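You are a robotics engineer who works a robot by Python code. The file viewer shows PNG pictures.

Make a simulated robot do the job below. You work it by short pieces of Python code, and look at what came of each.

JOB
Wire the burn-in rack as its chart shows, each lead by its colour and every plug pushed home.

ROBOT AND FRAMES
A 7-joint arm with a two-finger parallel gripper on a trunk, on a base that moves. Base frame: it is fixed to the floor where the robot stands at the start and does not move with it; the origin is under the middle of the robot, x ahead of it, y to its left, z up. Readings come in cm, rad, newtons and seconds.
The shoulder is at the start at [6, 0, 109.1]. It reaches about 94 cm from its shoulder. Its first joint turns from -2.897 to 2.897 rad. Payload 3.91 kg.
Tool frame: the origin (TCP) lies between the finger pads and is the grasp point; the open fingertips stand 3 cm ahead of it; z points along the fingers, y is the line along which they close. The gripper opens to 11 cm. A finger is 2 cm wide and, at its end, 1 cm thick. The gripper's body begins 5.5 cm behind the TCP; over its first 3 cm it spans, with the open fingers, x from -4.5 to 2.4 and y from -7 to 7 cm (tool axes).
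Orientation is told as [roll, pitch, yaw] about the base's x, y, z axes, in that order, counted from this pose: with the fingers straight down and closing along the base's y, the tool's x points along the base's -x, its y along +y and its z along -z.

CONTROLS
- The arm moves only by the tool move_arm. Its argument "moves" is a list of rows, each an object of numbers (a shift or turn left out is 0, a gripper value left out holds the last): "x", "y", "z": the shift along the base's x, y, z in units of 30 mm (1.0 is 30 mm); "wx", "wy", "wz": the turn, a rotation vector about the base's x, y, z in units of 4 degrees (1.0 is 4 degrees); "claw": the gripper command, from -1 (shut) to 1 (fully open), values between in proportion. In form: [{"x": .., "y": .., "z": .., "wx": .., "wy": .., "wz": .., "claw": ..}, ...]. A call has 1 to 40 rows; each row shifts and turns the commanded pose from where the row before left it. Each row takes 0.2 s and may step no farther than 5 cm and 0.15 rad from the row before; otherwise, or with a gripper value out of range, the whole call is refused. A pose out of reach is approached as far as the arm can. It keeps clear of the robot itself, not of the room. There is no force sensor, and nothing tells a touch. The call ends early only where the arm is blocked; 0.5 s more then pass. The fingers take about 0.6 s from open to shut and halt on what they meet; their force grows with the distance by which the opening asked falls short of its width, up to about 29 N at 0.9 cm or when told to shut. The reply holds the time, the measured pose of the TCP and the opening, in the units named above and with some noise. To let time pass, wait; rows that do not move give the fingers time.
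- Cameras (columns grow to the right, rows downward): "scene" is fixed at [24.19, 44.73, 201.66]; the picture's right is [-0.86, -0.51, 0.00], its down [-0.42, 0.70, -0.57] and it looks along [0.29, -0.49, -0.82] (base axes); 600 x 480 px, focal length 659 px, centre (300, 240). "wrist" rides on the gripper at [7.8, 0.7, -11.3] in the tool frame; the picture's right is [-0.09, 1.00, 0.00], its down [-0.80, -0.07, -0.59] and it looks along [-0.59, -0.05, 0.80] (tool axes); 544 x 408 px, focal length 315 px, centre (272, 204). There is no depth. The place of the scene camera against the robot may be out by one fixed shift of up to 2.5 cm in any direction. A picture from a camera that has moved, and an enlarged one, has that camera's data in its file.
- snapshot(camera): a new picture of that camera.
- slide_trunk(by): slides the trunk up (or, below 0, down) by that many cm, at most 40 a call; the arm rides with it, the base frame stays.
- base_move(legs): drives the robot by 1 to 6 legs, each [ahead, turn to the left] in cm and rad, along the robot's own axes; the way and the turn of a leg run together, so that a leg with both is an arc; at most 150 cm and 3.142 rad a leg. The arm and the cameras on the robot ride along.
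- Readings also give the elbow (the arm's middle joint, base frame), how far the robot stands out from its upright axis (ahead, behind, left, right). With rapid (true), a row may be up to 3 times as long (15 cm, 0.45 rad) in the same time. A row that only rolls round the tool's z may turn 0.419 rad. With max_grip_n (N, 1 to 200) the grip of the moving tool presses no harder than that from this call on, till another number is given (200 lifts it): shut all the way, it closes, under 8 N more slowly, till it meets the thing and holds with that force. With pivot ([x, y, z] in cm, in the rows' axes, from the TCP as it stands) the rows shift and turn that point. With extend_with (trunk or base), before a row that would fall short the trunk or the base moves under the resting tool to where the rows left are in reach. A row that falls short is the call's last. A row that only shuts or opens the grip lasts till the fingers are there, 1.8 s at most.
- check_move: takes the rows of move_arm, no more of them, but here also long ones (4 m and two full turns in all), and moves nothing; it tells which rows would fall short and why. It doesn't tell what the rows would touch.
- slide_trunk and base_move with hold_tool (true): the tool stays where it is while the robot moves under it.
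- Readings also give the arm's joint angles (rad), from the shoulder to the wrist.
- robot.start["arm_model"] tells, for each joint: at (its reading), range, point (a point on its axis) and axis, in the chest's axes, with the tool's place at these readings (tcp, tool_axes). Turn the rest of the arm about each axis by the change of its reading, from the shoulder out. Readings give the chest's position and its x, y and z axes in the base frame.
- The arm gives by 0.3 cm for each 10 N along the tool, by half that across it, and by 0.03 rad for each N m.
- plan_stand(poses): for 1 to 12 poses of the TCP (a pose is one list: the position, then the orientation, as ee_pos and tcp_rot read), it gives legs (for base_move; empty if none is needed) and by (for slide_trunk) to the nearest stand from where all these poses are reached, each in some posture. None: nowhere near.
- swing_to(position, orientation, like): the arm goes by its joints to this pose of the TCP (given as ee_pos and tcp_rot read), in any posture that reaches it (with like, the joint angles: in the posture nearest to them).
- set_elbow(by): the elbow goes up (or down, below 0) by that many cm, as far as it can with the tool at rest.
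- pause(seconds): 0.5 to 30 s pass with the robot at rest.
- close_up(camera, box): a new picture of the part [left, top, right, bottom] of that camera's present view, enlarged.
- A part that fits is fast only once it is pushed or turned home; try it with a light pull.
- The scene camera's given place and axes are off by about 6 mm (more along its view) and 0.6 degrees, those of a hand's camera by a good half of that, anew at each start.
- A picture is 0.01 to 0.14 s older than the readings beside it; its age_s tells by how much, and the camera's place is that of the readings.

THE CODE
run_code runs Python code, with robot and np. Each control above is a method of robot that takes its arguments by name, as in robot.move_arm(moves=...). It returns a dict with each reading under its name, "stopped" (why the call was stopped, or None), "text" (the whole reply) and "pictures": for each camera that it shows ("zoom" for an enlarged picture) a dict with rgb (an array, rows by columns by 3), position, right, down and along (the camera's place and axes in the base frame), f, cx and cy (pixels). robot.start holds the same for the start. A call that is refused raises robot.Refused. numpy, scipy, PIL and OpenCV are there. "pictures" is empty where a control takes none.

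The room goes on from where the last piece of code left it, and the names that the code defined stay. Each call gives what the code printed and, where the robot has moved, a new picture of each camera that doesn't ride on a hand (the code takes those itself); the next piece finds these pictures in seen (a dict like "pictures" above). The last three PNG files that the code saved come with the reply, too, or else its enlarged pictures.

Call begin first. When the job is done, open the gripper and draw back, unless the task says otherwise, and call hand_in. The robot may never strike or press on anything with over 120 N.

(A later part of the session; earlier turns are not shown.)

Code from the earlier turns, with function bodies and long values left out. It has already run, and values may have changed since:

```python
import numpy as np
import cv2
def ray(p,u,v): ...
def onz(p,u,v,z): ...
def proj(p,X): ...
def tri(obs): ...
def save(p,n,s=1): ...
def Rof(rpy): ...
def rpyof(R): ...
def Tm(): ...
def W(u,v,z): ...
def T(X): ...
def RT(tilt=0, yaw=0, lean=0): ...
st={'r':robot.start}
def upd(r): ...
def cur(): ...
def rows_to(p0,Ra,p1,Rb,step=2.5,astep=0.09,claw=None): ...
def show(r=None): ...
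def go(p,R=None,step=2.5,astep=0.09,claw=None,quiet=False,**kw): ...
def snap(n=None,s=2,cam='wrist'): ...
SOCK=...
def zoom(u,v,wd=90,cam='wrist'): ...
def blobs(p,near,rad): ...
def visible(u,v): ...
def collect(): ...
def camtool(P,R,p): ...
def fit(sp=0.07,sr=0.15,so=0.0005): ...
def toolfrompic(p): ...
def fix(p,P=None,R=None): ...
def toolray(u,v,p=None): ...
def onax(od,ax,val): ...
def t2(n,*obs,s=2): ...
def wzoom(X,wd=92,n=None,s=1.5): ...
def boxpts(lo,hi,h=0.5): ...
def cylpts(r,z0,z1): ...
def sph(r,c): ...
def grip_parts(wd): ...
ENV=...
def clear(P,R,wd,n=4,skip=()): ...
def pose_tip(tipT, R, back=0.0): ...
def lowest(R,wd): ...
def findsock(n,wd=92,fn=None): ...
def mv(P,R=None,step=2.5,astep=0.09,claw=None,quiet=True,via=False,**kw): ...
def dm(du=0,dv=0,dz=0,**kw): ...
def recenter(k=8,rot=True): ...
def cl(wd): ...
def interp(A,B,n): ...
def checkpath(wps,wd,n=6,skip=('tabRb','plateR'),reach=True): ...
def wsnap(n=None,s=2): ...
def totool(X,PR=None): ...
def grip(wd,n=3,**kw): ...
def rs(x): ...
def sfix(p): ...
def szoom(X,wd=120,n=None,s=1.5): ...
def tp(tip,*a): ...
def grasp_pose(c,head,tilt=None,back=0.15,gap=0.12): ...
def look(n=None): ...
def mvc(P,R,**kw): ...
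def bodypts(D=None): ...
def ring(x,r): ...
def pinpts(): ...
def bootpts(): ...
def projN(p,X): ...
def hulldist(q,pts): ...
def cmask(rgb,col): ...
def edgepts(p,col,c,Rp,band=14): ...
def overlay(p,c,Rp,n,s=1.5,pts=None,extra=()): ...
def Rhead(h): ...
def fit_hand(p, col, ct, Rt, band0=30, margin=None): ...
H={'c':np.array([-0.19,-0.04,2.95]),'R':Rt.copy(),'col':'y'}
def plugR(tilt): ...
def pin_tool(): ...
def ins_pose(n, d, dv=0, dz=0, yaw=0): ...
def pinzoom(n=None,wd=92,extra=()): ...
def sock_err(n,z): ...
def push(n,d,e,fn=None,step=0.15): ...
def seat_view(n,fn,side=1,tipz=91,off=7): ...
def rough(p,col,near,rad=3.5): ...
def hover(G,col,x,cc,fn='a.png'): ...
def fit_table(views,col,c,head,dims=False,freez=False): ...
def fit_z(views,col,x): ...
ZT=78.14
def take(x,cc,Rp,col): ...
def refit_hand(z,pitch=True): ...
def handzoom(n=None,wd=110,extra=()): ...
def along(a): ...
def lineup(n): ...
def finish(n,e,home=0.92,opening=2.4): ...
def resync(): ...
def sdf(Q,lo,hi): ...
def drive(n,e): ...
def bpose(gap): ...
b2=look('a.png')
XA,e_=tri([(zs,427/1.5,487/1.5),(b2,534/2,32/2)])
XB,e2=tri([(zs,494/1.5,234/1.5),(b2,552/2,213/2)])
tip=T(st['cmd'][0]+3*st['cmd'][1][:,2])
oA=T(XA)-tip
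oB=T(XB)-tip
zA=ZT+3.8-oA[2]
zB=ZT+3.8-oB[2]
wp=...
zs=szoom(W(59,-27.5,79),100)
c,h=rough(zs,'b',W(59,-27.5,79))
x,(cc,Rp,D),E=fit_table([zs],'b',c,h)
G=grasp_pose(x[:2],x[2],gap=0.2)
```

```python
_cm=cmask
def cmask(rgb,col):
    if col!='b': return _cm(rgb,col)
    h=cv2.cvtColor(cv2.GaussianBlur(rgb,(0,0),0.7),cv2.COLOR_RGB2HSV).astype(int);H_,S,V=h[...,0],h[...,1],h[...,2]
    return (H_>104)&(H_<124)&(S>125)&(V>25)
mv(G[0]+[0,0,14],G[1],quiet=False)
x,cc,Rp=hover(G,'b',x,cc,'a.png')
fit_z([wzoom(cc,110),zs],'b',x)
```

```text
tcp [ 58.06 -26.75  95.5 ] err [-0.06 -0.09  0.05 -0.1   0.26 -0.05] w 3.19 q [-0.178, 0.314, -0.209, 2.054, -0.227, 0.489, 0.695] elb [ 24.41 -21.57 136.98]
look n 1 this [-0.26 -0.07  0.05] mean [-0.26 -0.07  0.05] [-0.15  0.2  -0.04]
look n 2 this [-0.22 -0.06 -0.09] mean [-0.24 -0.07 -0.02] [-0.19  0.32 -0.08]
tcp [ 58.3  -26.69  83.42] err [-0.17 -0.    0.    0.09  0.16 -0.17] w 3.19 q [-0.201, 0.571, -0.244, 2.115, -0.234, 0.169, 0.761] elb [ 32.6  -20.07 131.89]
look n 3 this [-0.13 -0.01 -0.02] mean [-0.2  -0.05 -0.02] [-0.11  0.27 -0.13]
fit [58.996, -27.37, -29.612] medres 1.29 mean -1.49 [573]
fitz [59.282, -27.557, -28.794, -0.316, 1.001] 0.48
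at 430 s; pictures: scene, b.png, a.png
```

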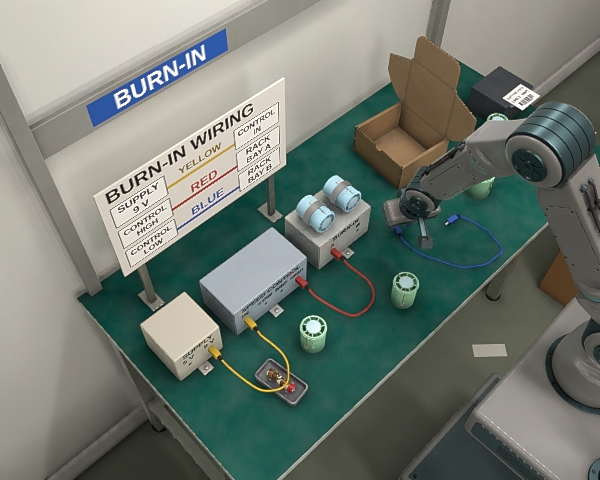

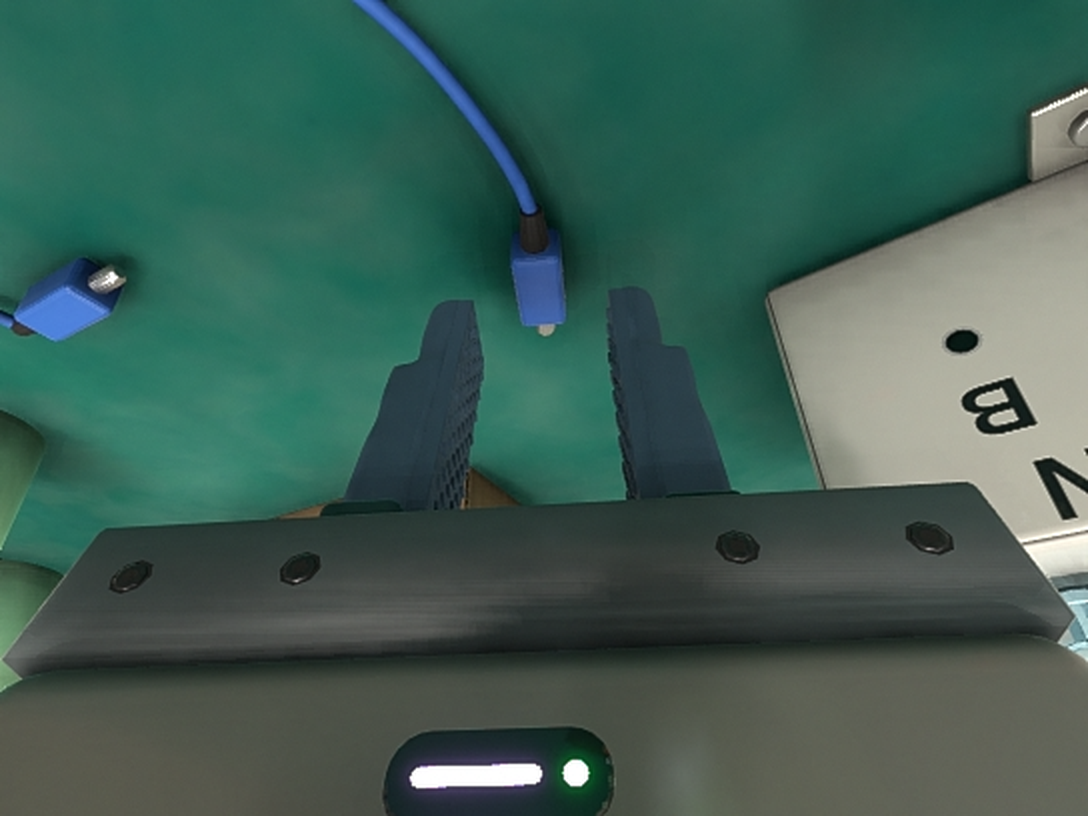

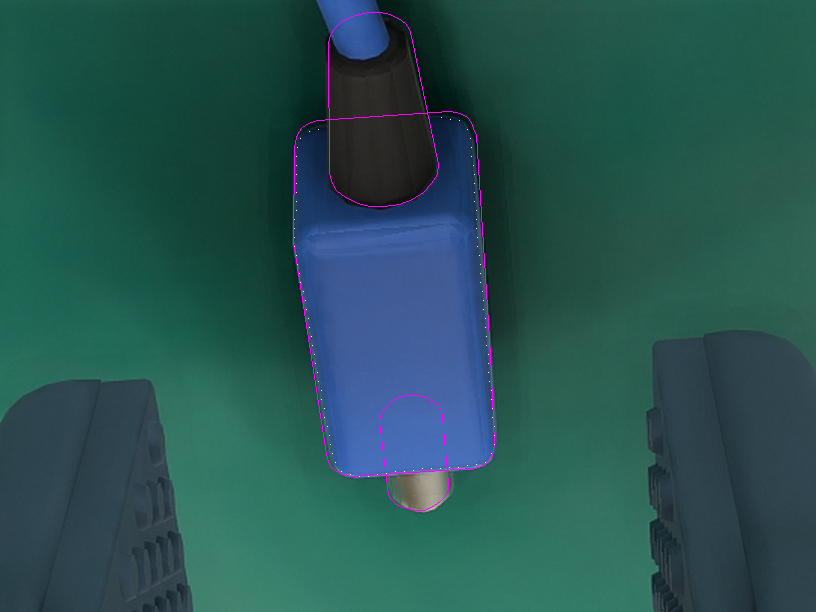

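```python
take(x,cc,Rp,'b')
wp=[tp((59,-27.4,86),20,-25),tp((59,-26,98),20,10),tp((60,-21,111),15,50)]
checkpath(wp,1.2,n=4)
for B in wp: mv(*B,step=1,astep=0.06,quiet=False)
zw=szoom(W(54,-24,88),220,'c.png')
```

```text
look n 3 this [-0.14 -0.07  0.07] mean [-0.16 -0.05 -0.01] [ 0.01  0.23 -0.08]
tcp [ 58.14 -26.74  81.51] err [-0.08 -0.17 -0.04  0.37  0.1   0.15] w 3.19 q [-0.208, 0.616, -0.257, 2.119, -0.227, 0.122, 0.771] elb [ 33.85 -19.39 130.88]
look n 4 this [-0.06 -0.18 -0.04] mean [-0.14 -0.08 -0.02] [ 0.08  0.18 -0.02]
fit [59.018, -27.286, -29.838] medres 2.25 mean -2.28 [584]
in tool [-0.12  0.09  2.93] [-0.08  0.01 -0.29]
grip 1.93 None [-0.11 -0.17 -0.02]
grip 1.26 None [-0.11 -0.14 -0.03]
grip 1.22 None [-0.11 -0.14 -0.03]
look n 5 this [-0.14 -0.12  0.01] mean [-0.14 -0.09 -0.01] [0.03 0.22 0.03]
[ 58.07 -26.97  88.82] [(3.69, 'body', 'rack'), (4.81, 'fing', 'rack'), (5.27, 'body', 'fanB')]
[ 57.99 -26.18 100.82] [(5.22, 'fing', 'rack'), (7.08, 'fing', 'fanB')]
[ 59.5  -21.59 113.9 ] [(10.95, 'fing', 'fanB'), (14.54, 'fing', 'fanA')]
every row is in reach
tcp [ 58.07 -26.97  88.82] err [-0.22 -0.03 -0.04 -0.17  0.15 -0.18] w 1.22 q [-0.15, 0.436, -0.194, 2.115, -0.243, 0.29, 0.665] elb [ 28.56 -21.74 134.81]
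tcp [ 57.99 -26.18 100.82] err [-0.3  -0.07 -0.02 -0.22  0.02 -0.06] w 1.22 q [0.333, 0.213, 0.264, 2.018, 0.044, 0.579, -0.274] elb [ 20.83 -26.8  138.46]
tcp [ 59.5  -21.59 113.9 ] err [-0.11  0.05 -0.04 -0.26 -0.15  0.05] w 1.22 q [0.387, 0.222, 0.405, 1.606, 0.115, 1.159, -0.892] elb [ 21.01 -26.84 138.03]
at 443 s; pictures: scene, a.png, b.png, c.png
```

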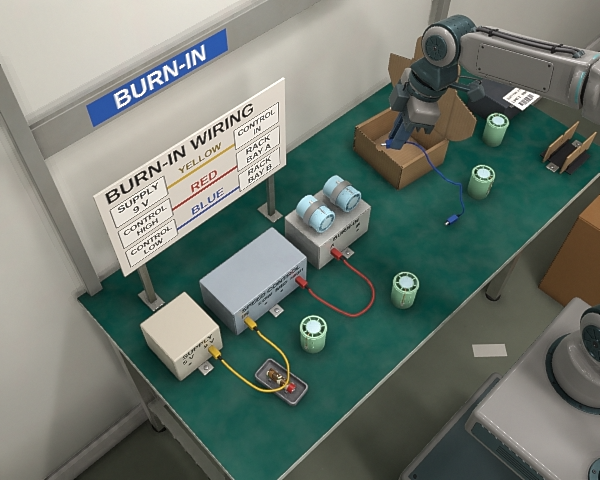

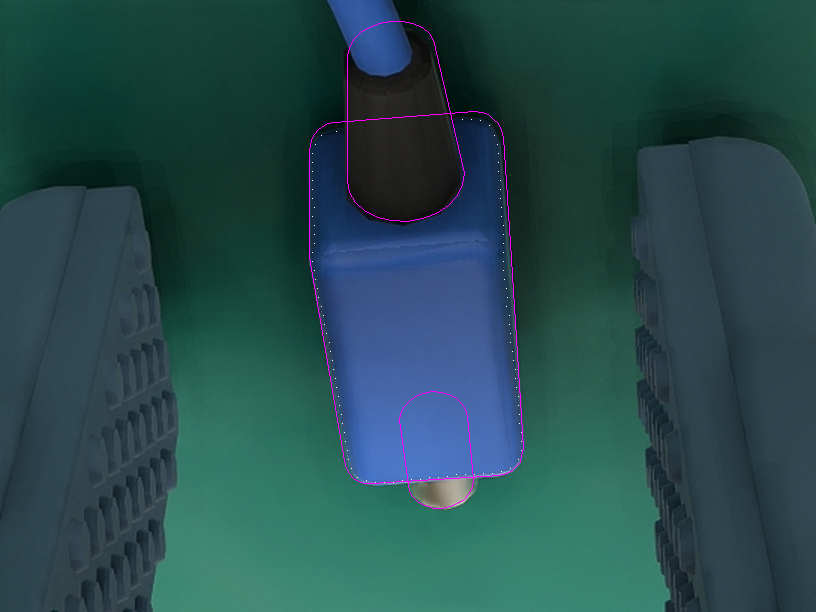

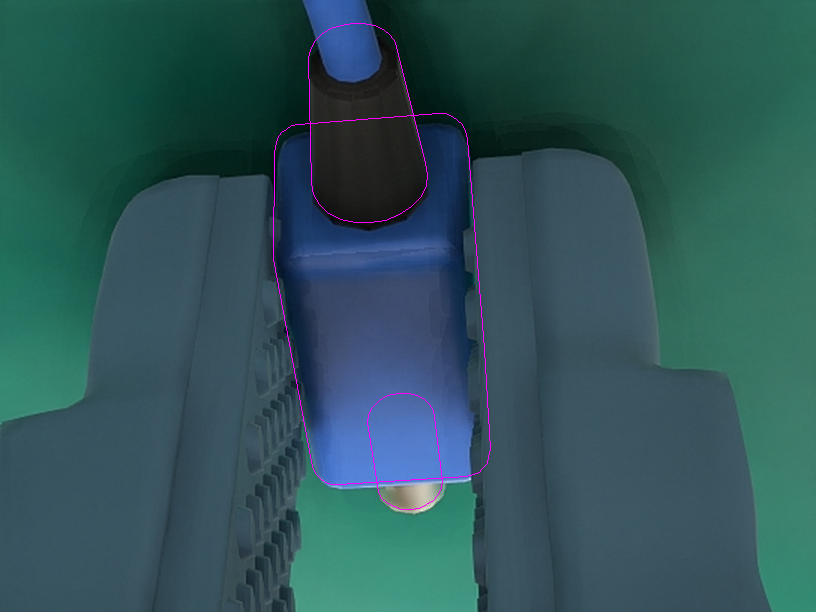

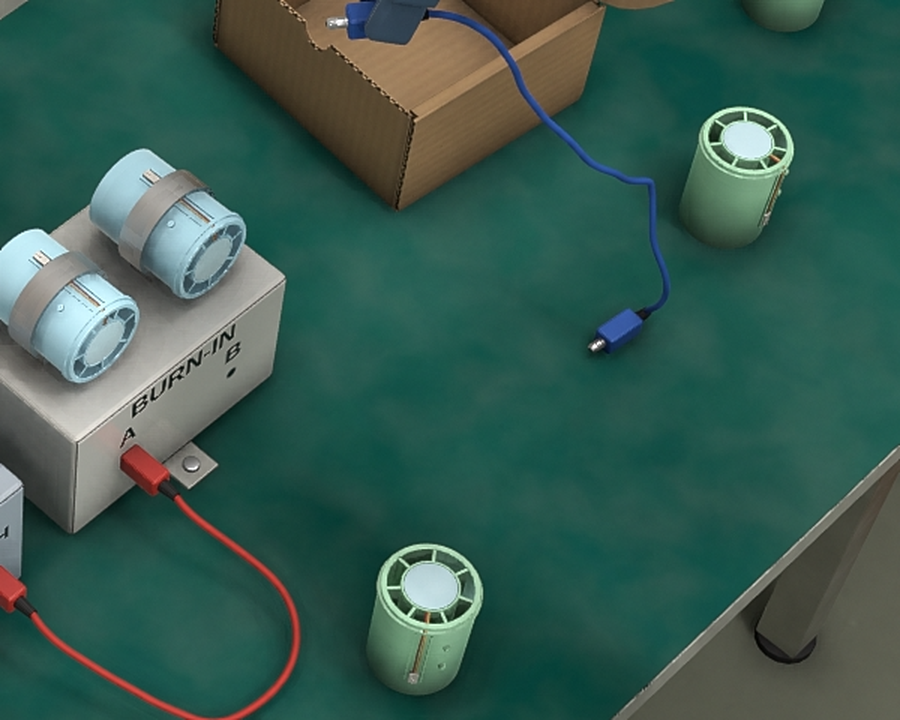

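```python
wp=[tp((60.5,-8,107),18,60),tp((60.5,3,98),20,60),tp((59.5,7.5,90),20,45)]
checkpath(wp,1.2,n=4)
mv(*wp[0],step=0.8,astep=0.06,quiet=False);zw=szoom(W(54,-18,88),240,'a.png')
for B in wp[1:]: mv(*B,step=0.8,astep=0.06,quiet=False)
zw=szoom(W(54,-12,82),220,'b.png');look('c.png')
```

```text
[ 60.04  -8.8  109.85] [(14.63, 'fing', 'fanA'), (15.95, 'fing', 'fanB')]
[ 59.99   2.11 100.82] [(10.76, 'fing', 'fanA'), (10.92, 'fing', 'ctl'), (15.48, 'fing', 'fanB')]
[58.77  6.77 92.82] [(4.18, 'fing', 'ctl'), (5.33, 'fing', 'fan1')]
every row is in reach
tcp [ 60.04  -8.8  109.85] err [-0.25  0.06 -0.1   0.04 -0.15  0.29] w 1.22 q [0.248, 0.309, 0.546, 1.641, 0.068, 1.007, -0.803] elb [ 24.18 -25.35 136.88]
tcp [ 59.99   2.11 100.82] err [-0.37  0.05 -0.11 -0.18  0.04  0.19] w 1.22 q [-0.002, 0.468, 0.517, 1.693, -0.049, 0.744, -0.564] elb [ 29.52 -22.24 134.47]
tcp [58.77  6.77 92.82] err [-0.22  0.01 -0.04 -0.16  0.01  0.39] w 1.21 q [-0.281, 0.557, 0.307, 1.765, -0.155, 0.508, -0.133] elb [ 31.14 -16.14 132.73]
look n 1 this [-0.2   0.08 -0.13] mean [-0.2   0.08 -0.13] [-0.14 -0.01  0.38]
at 454 s; pictures: scene, a.png, b.png, c.png
```

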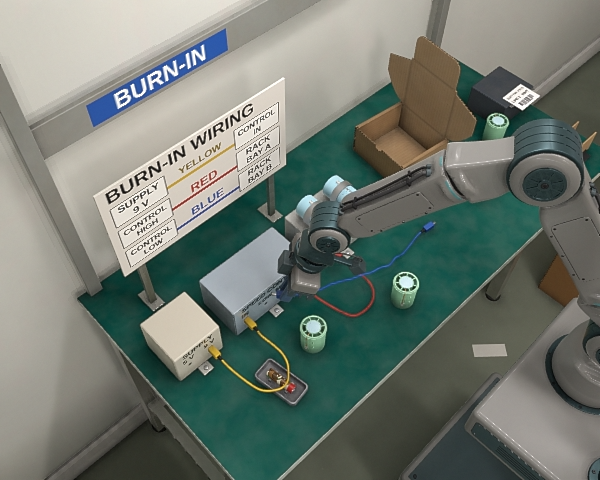

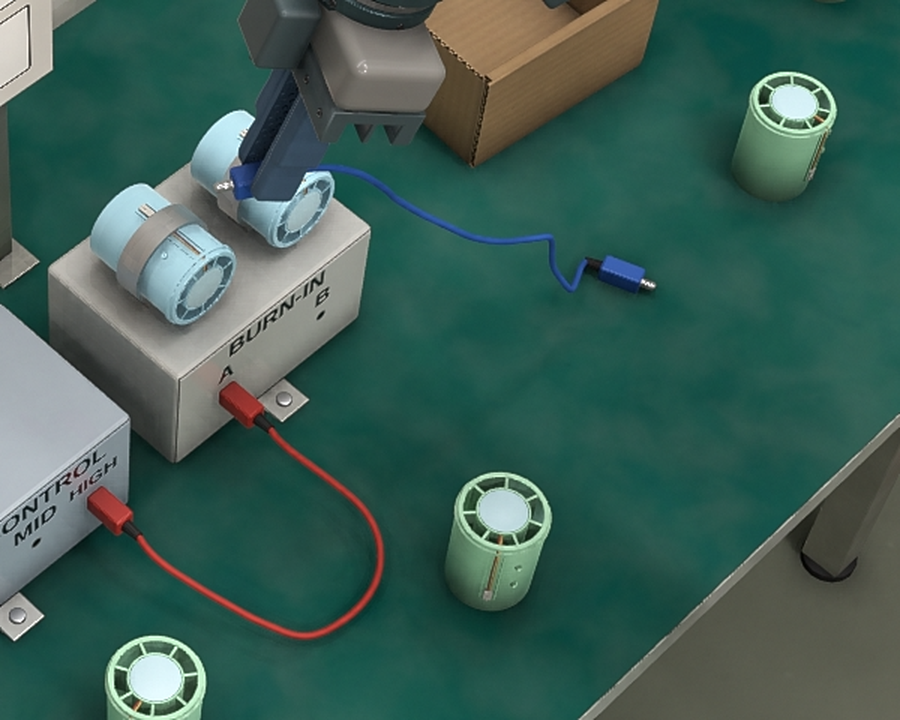

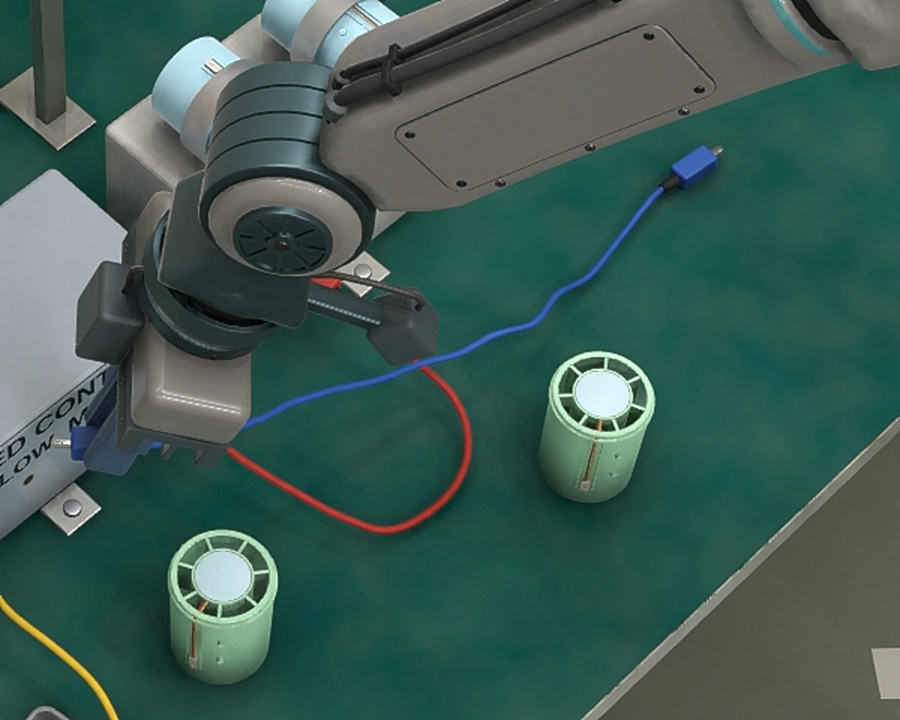

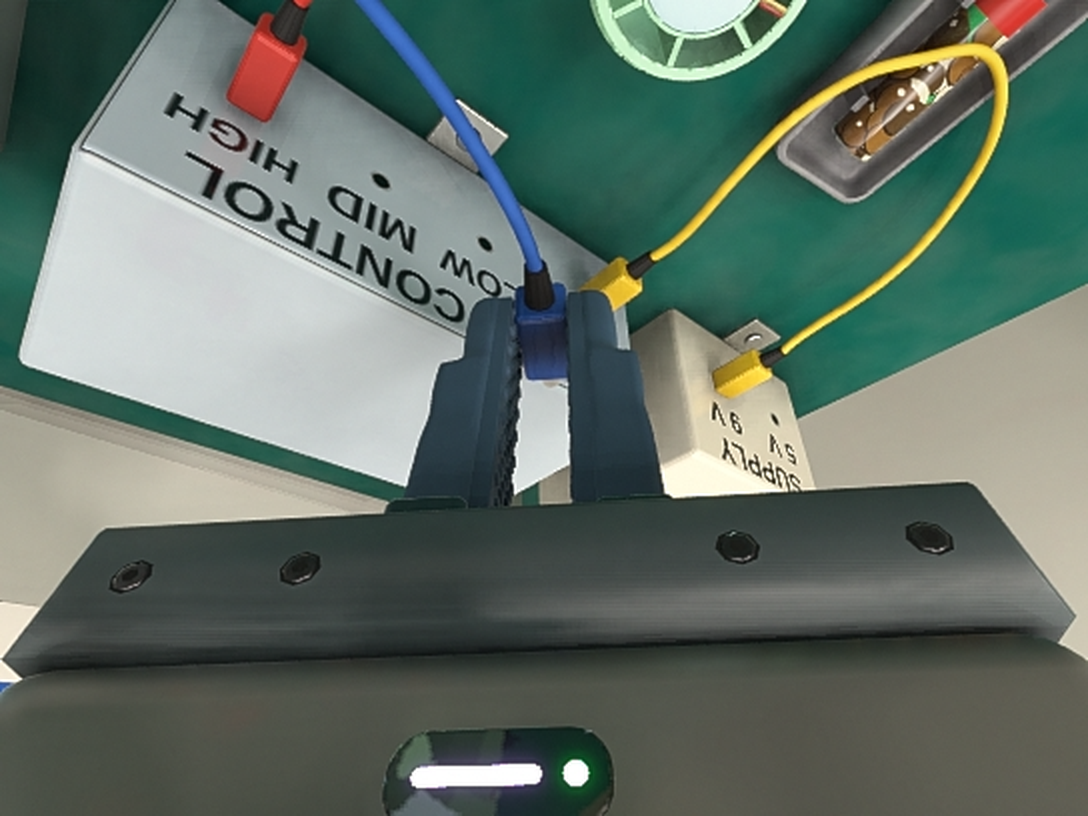

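```python
A=ins_pose('LOW',2.0,0,0.3)
wp=[ins_pose('LOW',1.7,0,2.0,yaw=40),ins_pose('LOW',1.7,0,0.8,yaw=25),A]
checkpath(wp,1.2,n=4)
for B in wp: mvc(*B,step=0.7,astep=0.05)
show();look('b.png');z=handzoom('c.png',130,[SOCK['LOW']]);refit_hand(z);refit_hand(z,False)
zw=szoom(W(54,-6,82),200,'a.png')
```

```text
[59.53  6.56 86.76] [(1.74, 'fing', 'ctl'), (2.93, 'fing', 'fan1')]
[59.07  7.31 85.56] [(1.86, 'fing', 'ctl'), (2.76, 'fing', 'fan1')]
[58.47  8.72 85.06] [(2.28, 'fing', 'fan1'), (2.51, 'fing', 'ctl'), (3.06, 'fing', 'pIN')]
every row is in reach
t 460.0 T [58.32  8.68 84.97] rpy [  0.23 -19.88  -0.24] w 1.21 stop None q [-0.85, 0.724, -0.284, 1.726, -0.063, 0.436, 0.737] elb [ 28.12  -3.5  128.17]
look n 1 this [-0.31  0.04 -0.23] mean [-0.31  0.04 -0.23] [0.1  0.1  0.24]
refit [-0.05  0.  ] 3.3 109 0.33
refit [-0.01  0.  ] 0.0 85 0.34
at 460 s; pictures: scene, b.png, c.png, a.png
```

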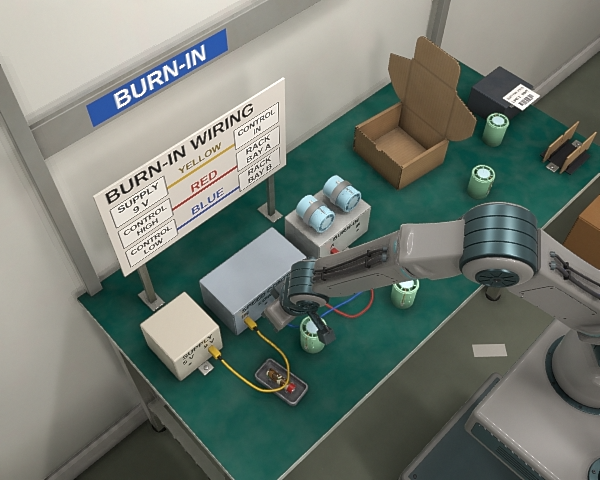

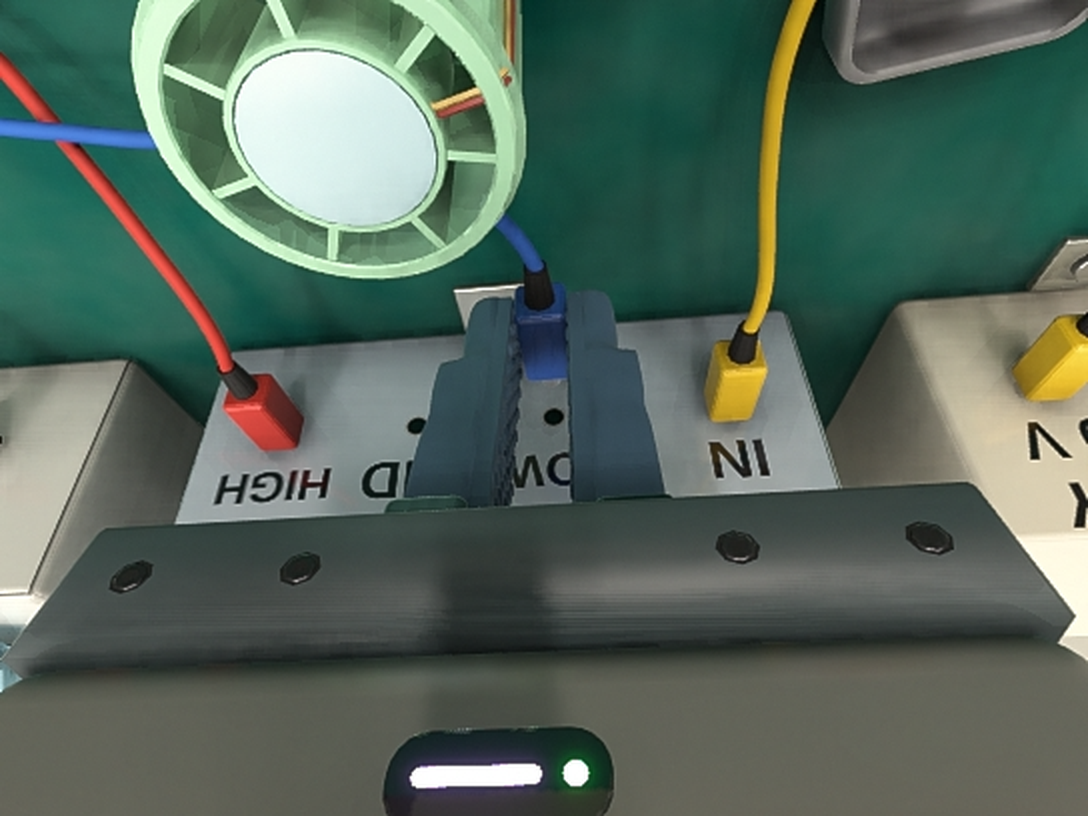

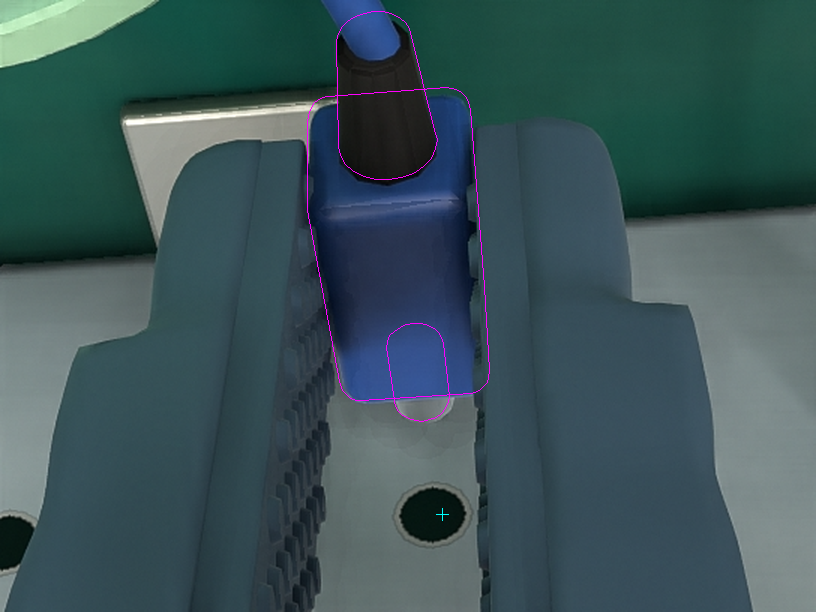

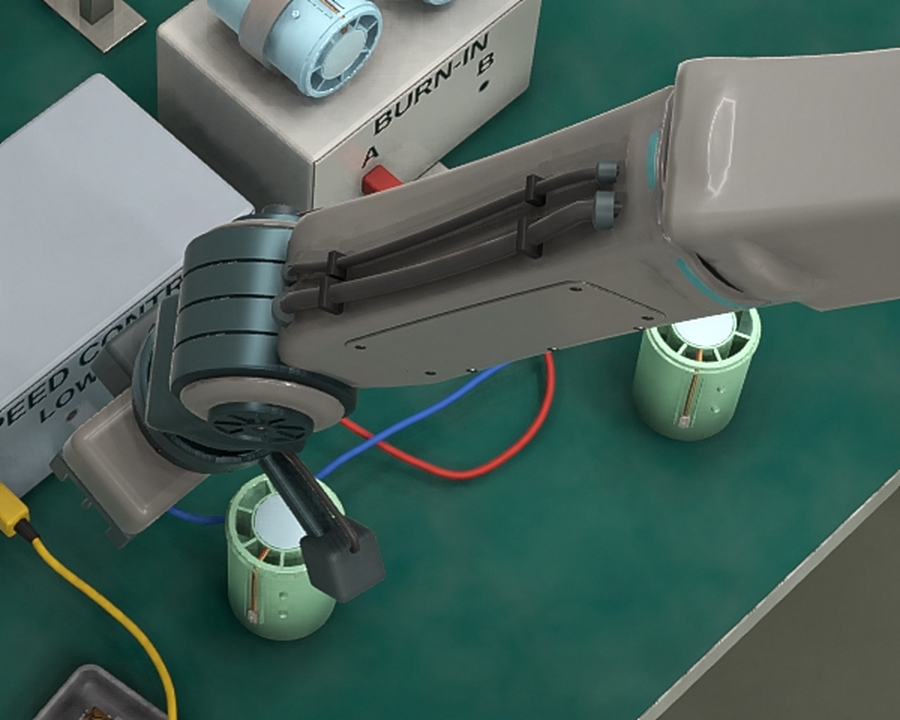

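```python
H['c'],H['R']=refit_hand(z,False);along(0.15);print(H['c'])
e=lineup('LOW')
z=push('LOW',-0.15,e,'b.png');z=push('LOW',-0.5,e+[0,0,-0.04],'c.png')
```

```text
refit [-0.01  0.  ] 0.0 85 0.34
[-0.2  -0.05  3.05]
look n 2 this [-0.28  0.12 -0.34] mean [-0.3   0.08 -0.28] [ 0.03 -0.07  0.21]
2.0 [ 0.   -0.05 -0.04]
look n 3 this [-0.35  0.05 -0.18] mean [-0.31  0.07 -0.25] [-0.06  0.02  0.17]
1.5 [ 0.   -0.01  0.03]
look n 4 this [-0.25  0.05 -0.25] mean [-0.3   0.06 -0.25] [-0.13  0.07  0.13]
1.1 [ 0.   -0.06 -0.01]
look n 5 this [-0.2   0.1  -0.22] mean [-0.28  0.07 -0.24] [-0.1   0.04  0.11]
d -0.15 lag [-0.19  0.09 -0.01] [ 0.04  0.06 -0.25] pin-sock [-0.04  0.04 -0.01] w 1.21
d -0.5 lag [-0.27 -0.12  0.02] [ 0.02  0.16 -0.16] pin-sock [ 0.23 -0.17 -0.03] w 1.21
at 466 s; pictures: scene, a.png, b.png, c.png
```

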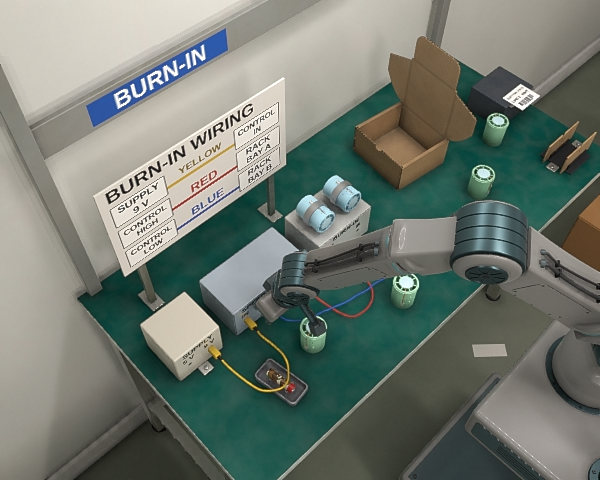

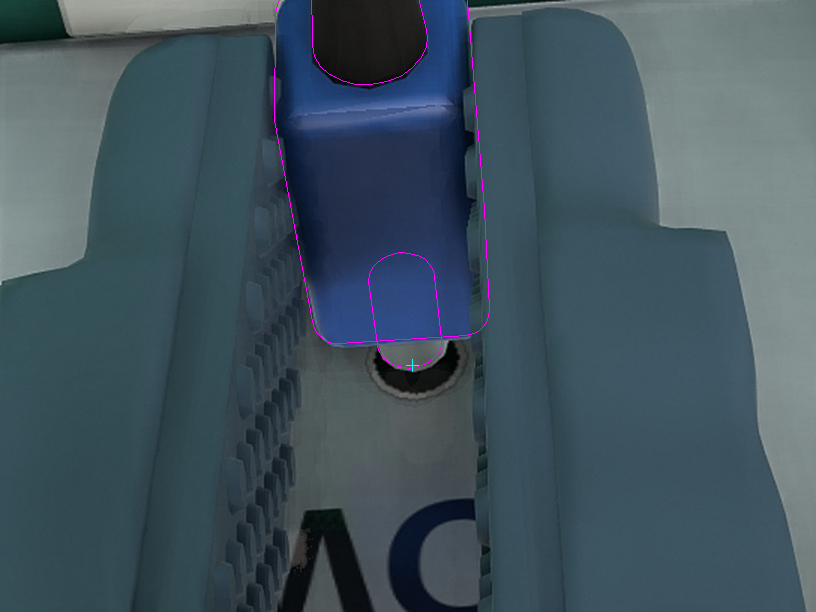

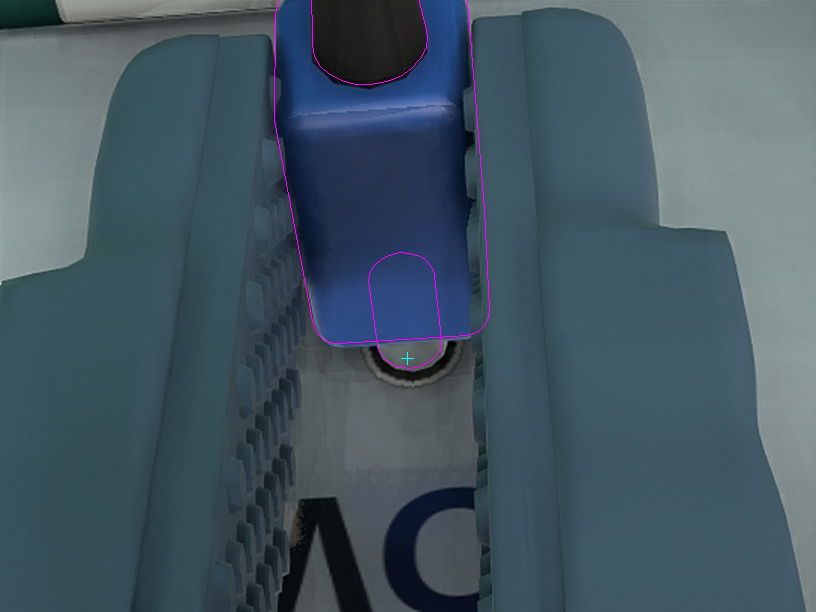

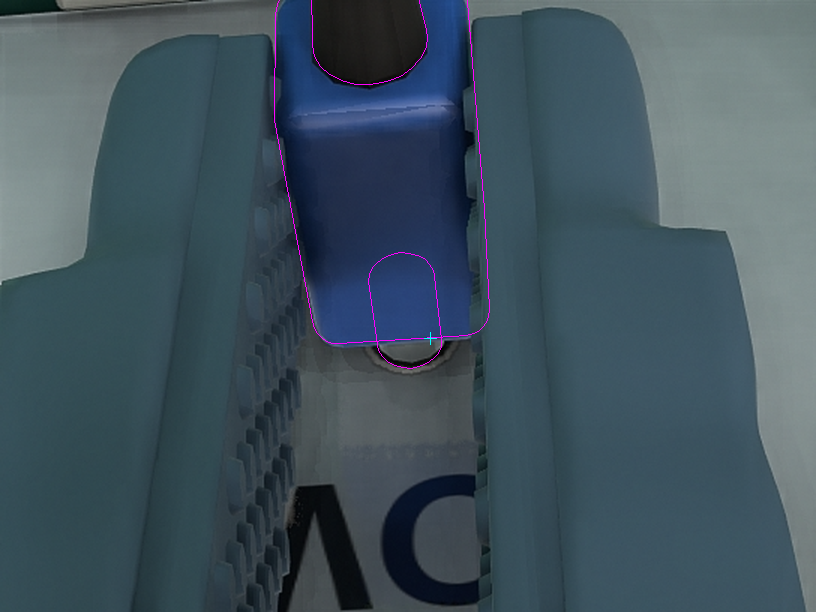

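```python
drive('LOW',e)
```

```text
LARGE ERR [-0.74  0.09 -0.12 -0.2   0.52 -0.23] time_s: 466.6
ee_pos: [60.91, -7.81, 84.89]
tcp_rot: [-0.002, -0.341, -0.275]
gripper_width: 1.21
joint angles: [-0.799, 0.768, -0.262, 1.634, -0.056, 0.487, 0.702]
elbow: [27.77, -11.28, 126.68]
joints allow a turn about the tool's z of: [3.142, -4.538]
trunk travel left (down, up): [-46.4, 14.6]
robot x, y, heading: [-3.3, -24.39, -0.25]
stands out: [60.3, 25.6, 37.9, 25.8]
chest position: [-3.21, -24.16, 101.79]
chest axes: [[0.9687, -0.2483, 0.0008], [0.2483, 0.9687, 0.0001], [-0.0008, 0.0001, 1.0]]
d -0.9 lag [-0.37  0.01  0.08] [-0.12  0.49 -0.33] pin-sock [ 0.5  -0.06 -0.03] w 1.21
LARGE ERR [-0.73  0.13 -0.11  0.01  0.4  -0.15] time_s: 467.5
ee_pos: [61.22, -7.85, 84.9]
tcp_rot: [0.002, -0.343, -0.275]
gripper_width: 1.21
joint angles: [-0.791, 0.771, -0.258, 1.627, -0.054, 0.489, 0.696]
elbow: [28.09, -11.42, 126.7]
joints allow a turn about the tool's z of: [3.142, -4.363]
trunk travel left (down, up): [-46.4, 14.6]
robot x, y, heading: [-3.29, -24.4, -0.25]
stands out: [60.7, 25.6, 37.8, 25.8]
chest position: [-3.18, -24.16, 101.79]
chest axes: [[0.9686, -0.2485, 0.0006], [0.2485, 0.9686, 0.0001], [-0.0006, 0.0001, 1.0]]
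d -1.2 lag [-0.41 -0.    0.16] [ 0.02  0.38 -0.26] pin-sock [ 0.77 -0.05  0.05] w 1.21
d -1.4 lag [-0.41  0.02  0.12] [-0.12  0.53 -0.28] pin-sock [ 0.97 -0.04  0.  ] w 1.21
LARGE ERR [-0.83  0.04 -0.13 -0.31  0.8  -0.26] time_s: 468.5
ee_pos: [61.43, -8.01, 84.88]
tcp_rot: [-0.004, -0.336, -0.275]
gripper_width: 1.21
joint angles: [-0.787, 0.775, -0.257, 1.618, -0.052, 0.497, 0.693]
elbow: [28.19, -11.27, 126.51]
joints allow a turn about the tool's z of: [3.142, -4.363]
trunk travel left (down, up): [-46.4, 14.6]
robot x, y, heading: [-3.3, -24.39, -0.25]
stands out: [60.8, 25.6, 37.8, 25.8]
chest position: [-3.27, -24.18, 101.88]
chest axes: [[0.9687, -0.2482, 0.0012], [0.2482, 0.9687, 0.0002], [-0.0012, 0.0001, 1.0]]
d -1.55 lag [-0.66  0.02  0.15] [-0.18  0.72 -0.33] pin-sock [ 0.86 -0.04  0.03] w 1.21
at 469 s; pictures: scene, a.png, b.png, c.png
```

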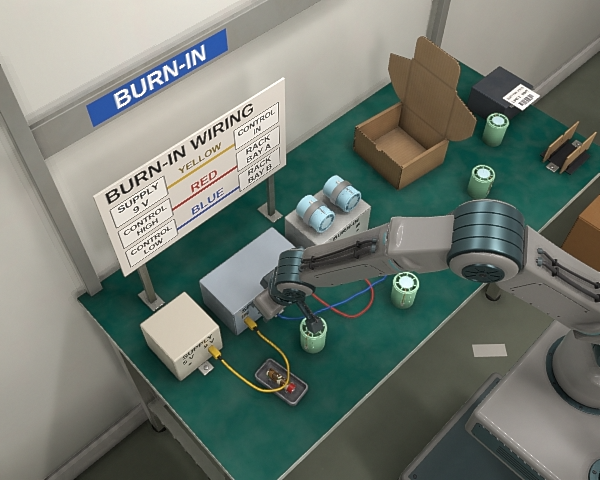

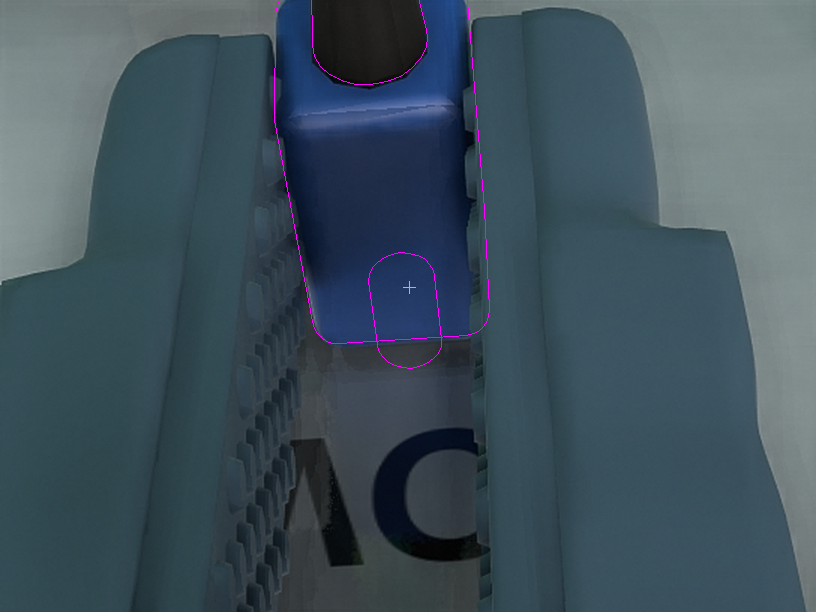

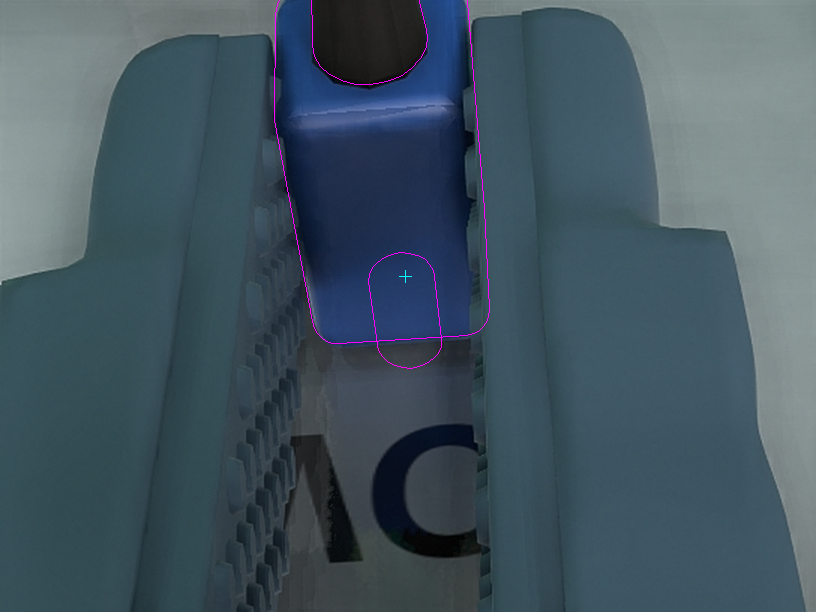

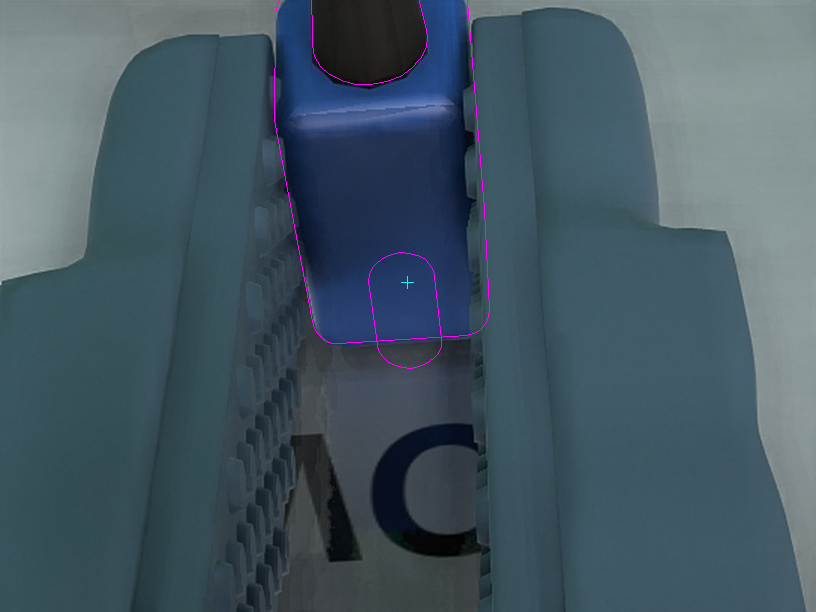

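```python
finish('LOW',e,home=0.9)
v=T(SOCK['LOW'])[1];ENV['pLOW']=([58,v-0.7,81],[63.8,v+0.7,82.8])
mv(*tp((56,-5,100),15,0));mv(*tp((54,-32,108),5,-50),claw=cl(3.2))
zw=szoom(W(54,-12,80),220,'b.png')
zs=szoom(W(53,-30,79),100)
c,h=rough(zs,'b',W(53,-30,79));print(c,h)
x,(cc,Rp,D),E=fit_table([zs],'b',c,h);overlay(zs,cc,Rp,'a.png',pts=E[0])
G=grasp_pose(x[:2],x[2],gap=0.2)
checkpath([(G[0]+[0,0,14],G[1]),(G[0]+[0,0,5],G[1]),G],3.2)
```

```text
d -0.9 lag [ 0.05  0.02 -0.01] [ 0.06  0.09 -0.22] pin-sock [ 0.95 -0.03 -0.02] w 1.21
d -0.7 lag [ 0.27  0.01 -0.03] [ 0.18 -0.12 -0.18] pin-sock [ 0.98 -0.03 -0.03] w 1.21
d -1.4 lag [-0.44 -0.06  0.13] [-0.1   0.45 -0.21] pin-sock [ 0.94 -0.11  0.04] w 1.21
d -0.9500000000000001 lag [-0.02 -0.02  0.06] [ 0.05  0.28 -0.18] pin-sock [ 0.91 -0.06  0.04] w 1.21
grip 1.61 None [-0.26  0.18 -0.14]
grip 2.4 None [-0.28  0.23 -0.16]
[ 54.76 -30.57] -90.06668679974946
fit [54.702, -30.355, -89.472] medres 0.29 mean -0.24 [133]
[ 54.69 -29.18  95.5 ] [(9.97, 'body', 'fanB'), (10.72, 'fing', 'rack'), (12.16, 'fing', 'fanB')]
[ 54.69 -29.18  86.5 ] [(5.87, 'body', 'rack'), (6.59, 'body', 'fanB'), (9.04, 'fing', 'rack')]
[ 54.69 -29.18  81.5 ] [(4.15, 'body', 'rack'), (6.18, 'cam', 'fan2'), (6.24, 'body', 'fanB')]
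every row is in reach
at 481 s; pictures: scene, b.png, a.png
```

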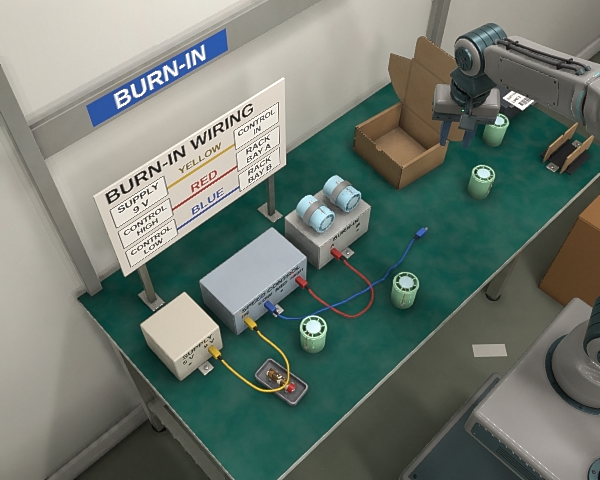

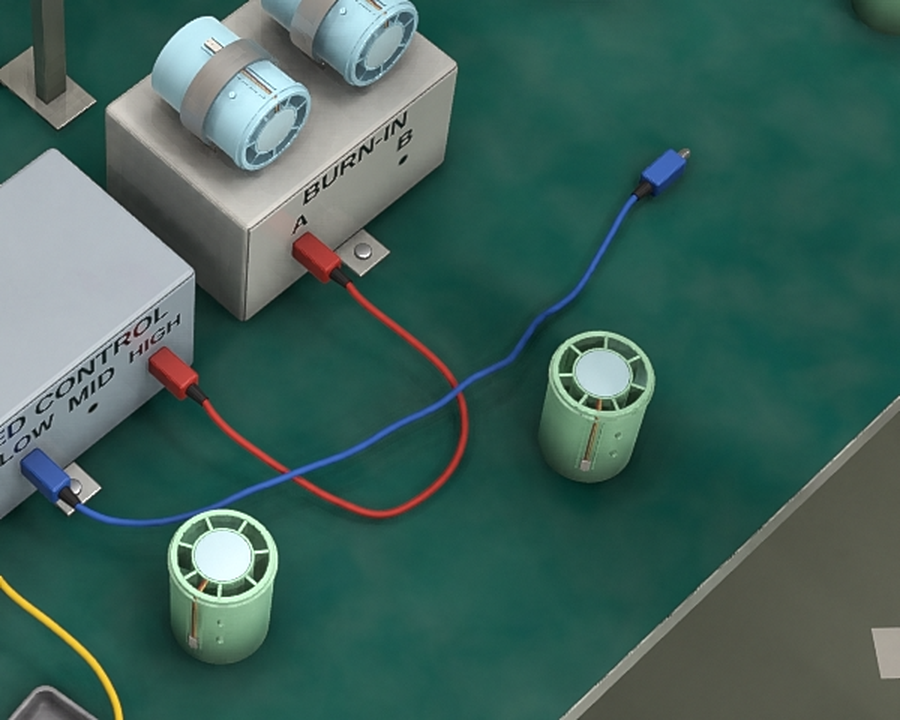

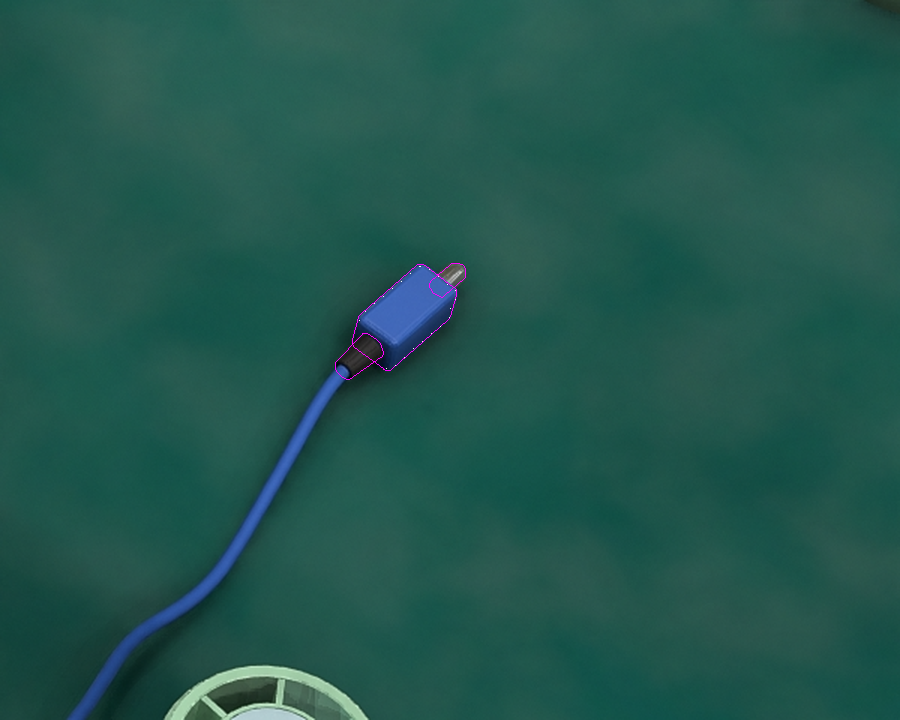

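```python
mv(G[0]+[0,0,14],G[1],quiet=False)
x,cc,Rp=hover(G,'b',x,cc,'c.png')
take(x,cc,Rp,'b')
```

```text
tcp [ 54.69 -29.18  95.5 ] err [-0.44  0.08 -0.12  0.17  0.22  0.17] w 3.18 q [-0.578, 0.442, -0.682, 1.972, -0.096, 0.805, 1.59] elb [ 26.13 -15.31 134.96]
look n 1 this [-0.32  0.03 -0.18] mean [-0.32  0.03 -0.18] [0.2  0.22 0.16]
look n 2 this [-0.31  0.07 -0.18] mean [-0.32  0.05 -0.18] [0.14 0.14 0.23]
tcp [ 55.01 -29.23  83.58] err [-0.28  0.06 -0.01  0.15 -0.03 -0.08] w 3.18 q [-0.49, 0.684, -0.585, 2.021, 0.01, 0.531, 1.593] elb [ 33.59 -12.93 129.48]
look n 3 this [-0.28  0.12 -0.12] mean [-0.3   0.07 -0.16] [0.13 0.08 0.13]
fit [54.662, -30.296, -90.181] medres 1.11 mean -1.46 [558]
look n 3 this [-0.43  0.19 -0.16] mean [-0.34  0.13 -0.15] [0.05 0.   0.08]
tcp [ 55.   -29.25  81.65] err [-0.36  0.01 -0.15 -0.06 -0.11 -0.01] w 3.18 q [-0.476, 0.728, -0.565, 2.019, 0.03, 0.496, 1.599] elb [ 34.86 -12.59 128.38]
look n 4 this [-0.36  0.05 -0.17] mean [-0.34  0.11 -0.16] [ 0.01 -0.03  0.05]
fit [54.653, -30.267, -90.522] medres 1.39 mean -1.96 [541]
in tool [-0.13 -0.    2.93] [-0.03  0.04 -0.31]
grip 1.89 None [-0.32  0.04 -0.16]
grip 1.28 None [-0.31  0.03 -0.18]
grip 1.2 None [-0.31  0.04 -0.19]
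look n 5 this [-0.3   0.14 -0.16] mean [-0.33  0.11 -0.16] [ 0.03 -0.01  0.04]
at 491 s; pictures: scene, c.png, a.png, b.png
```

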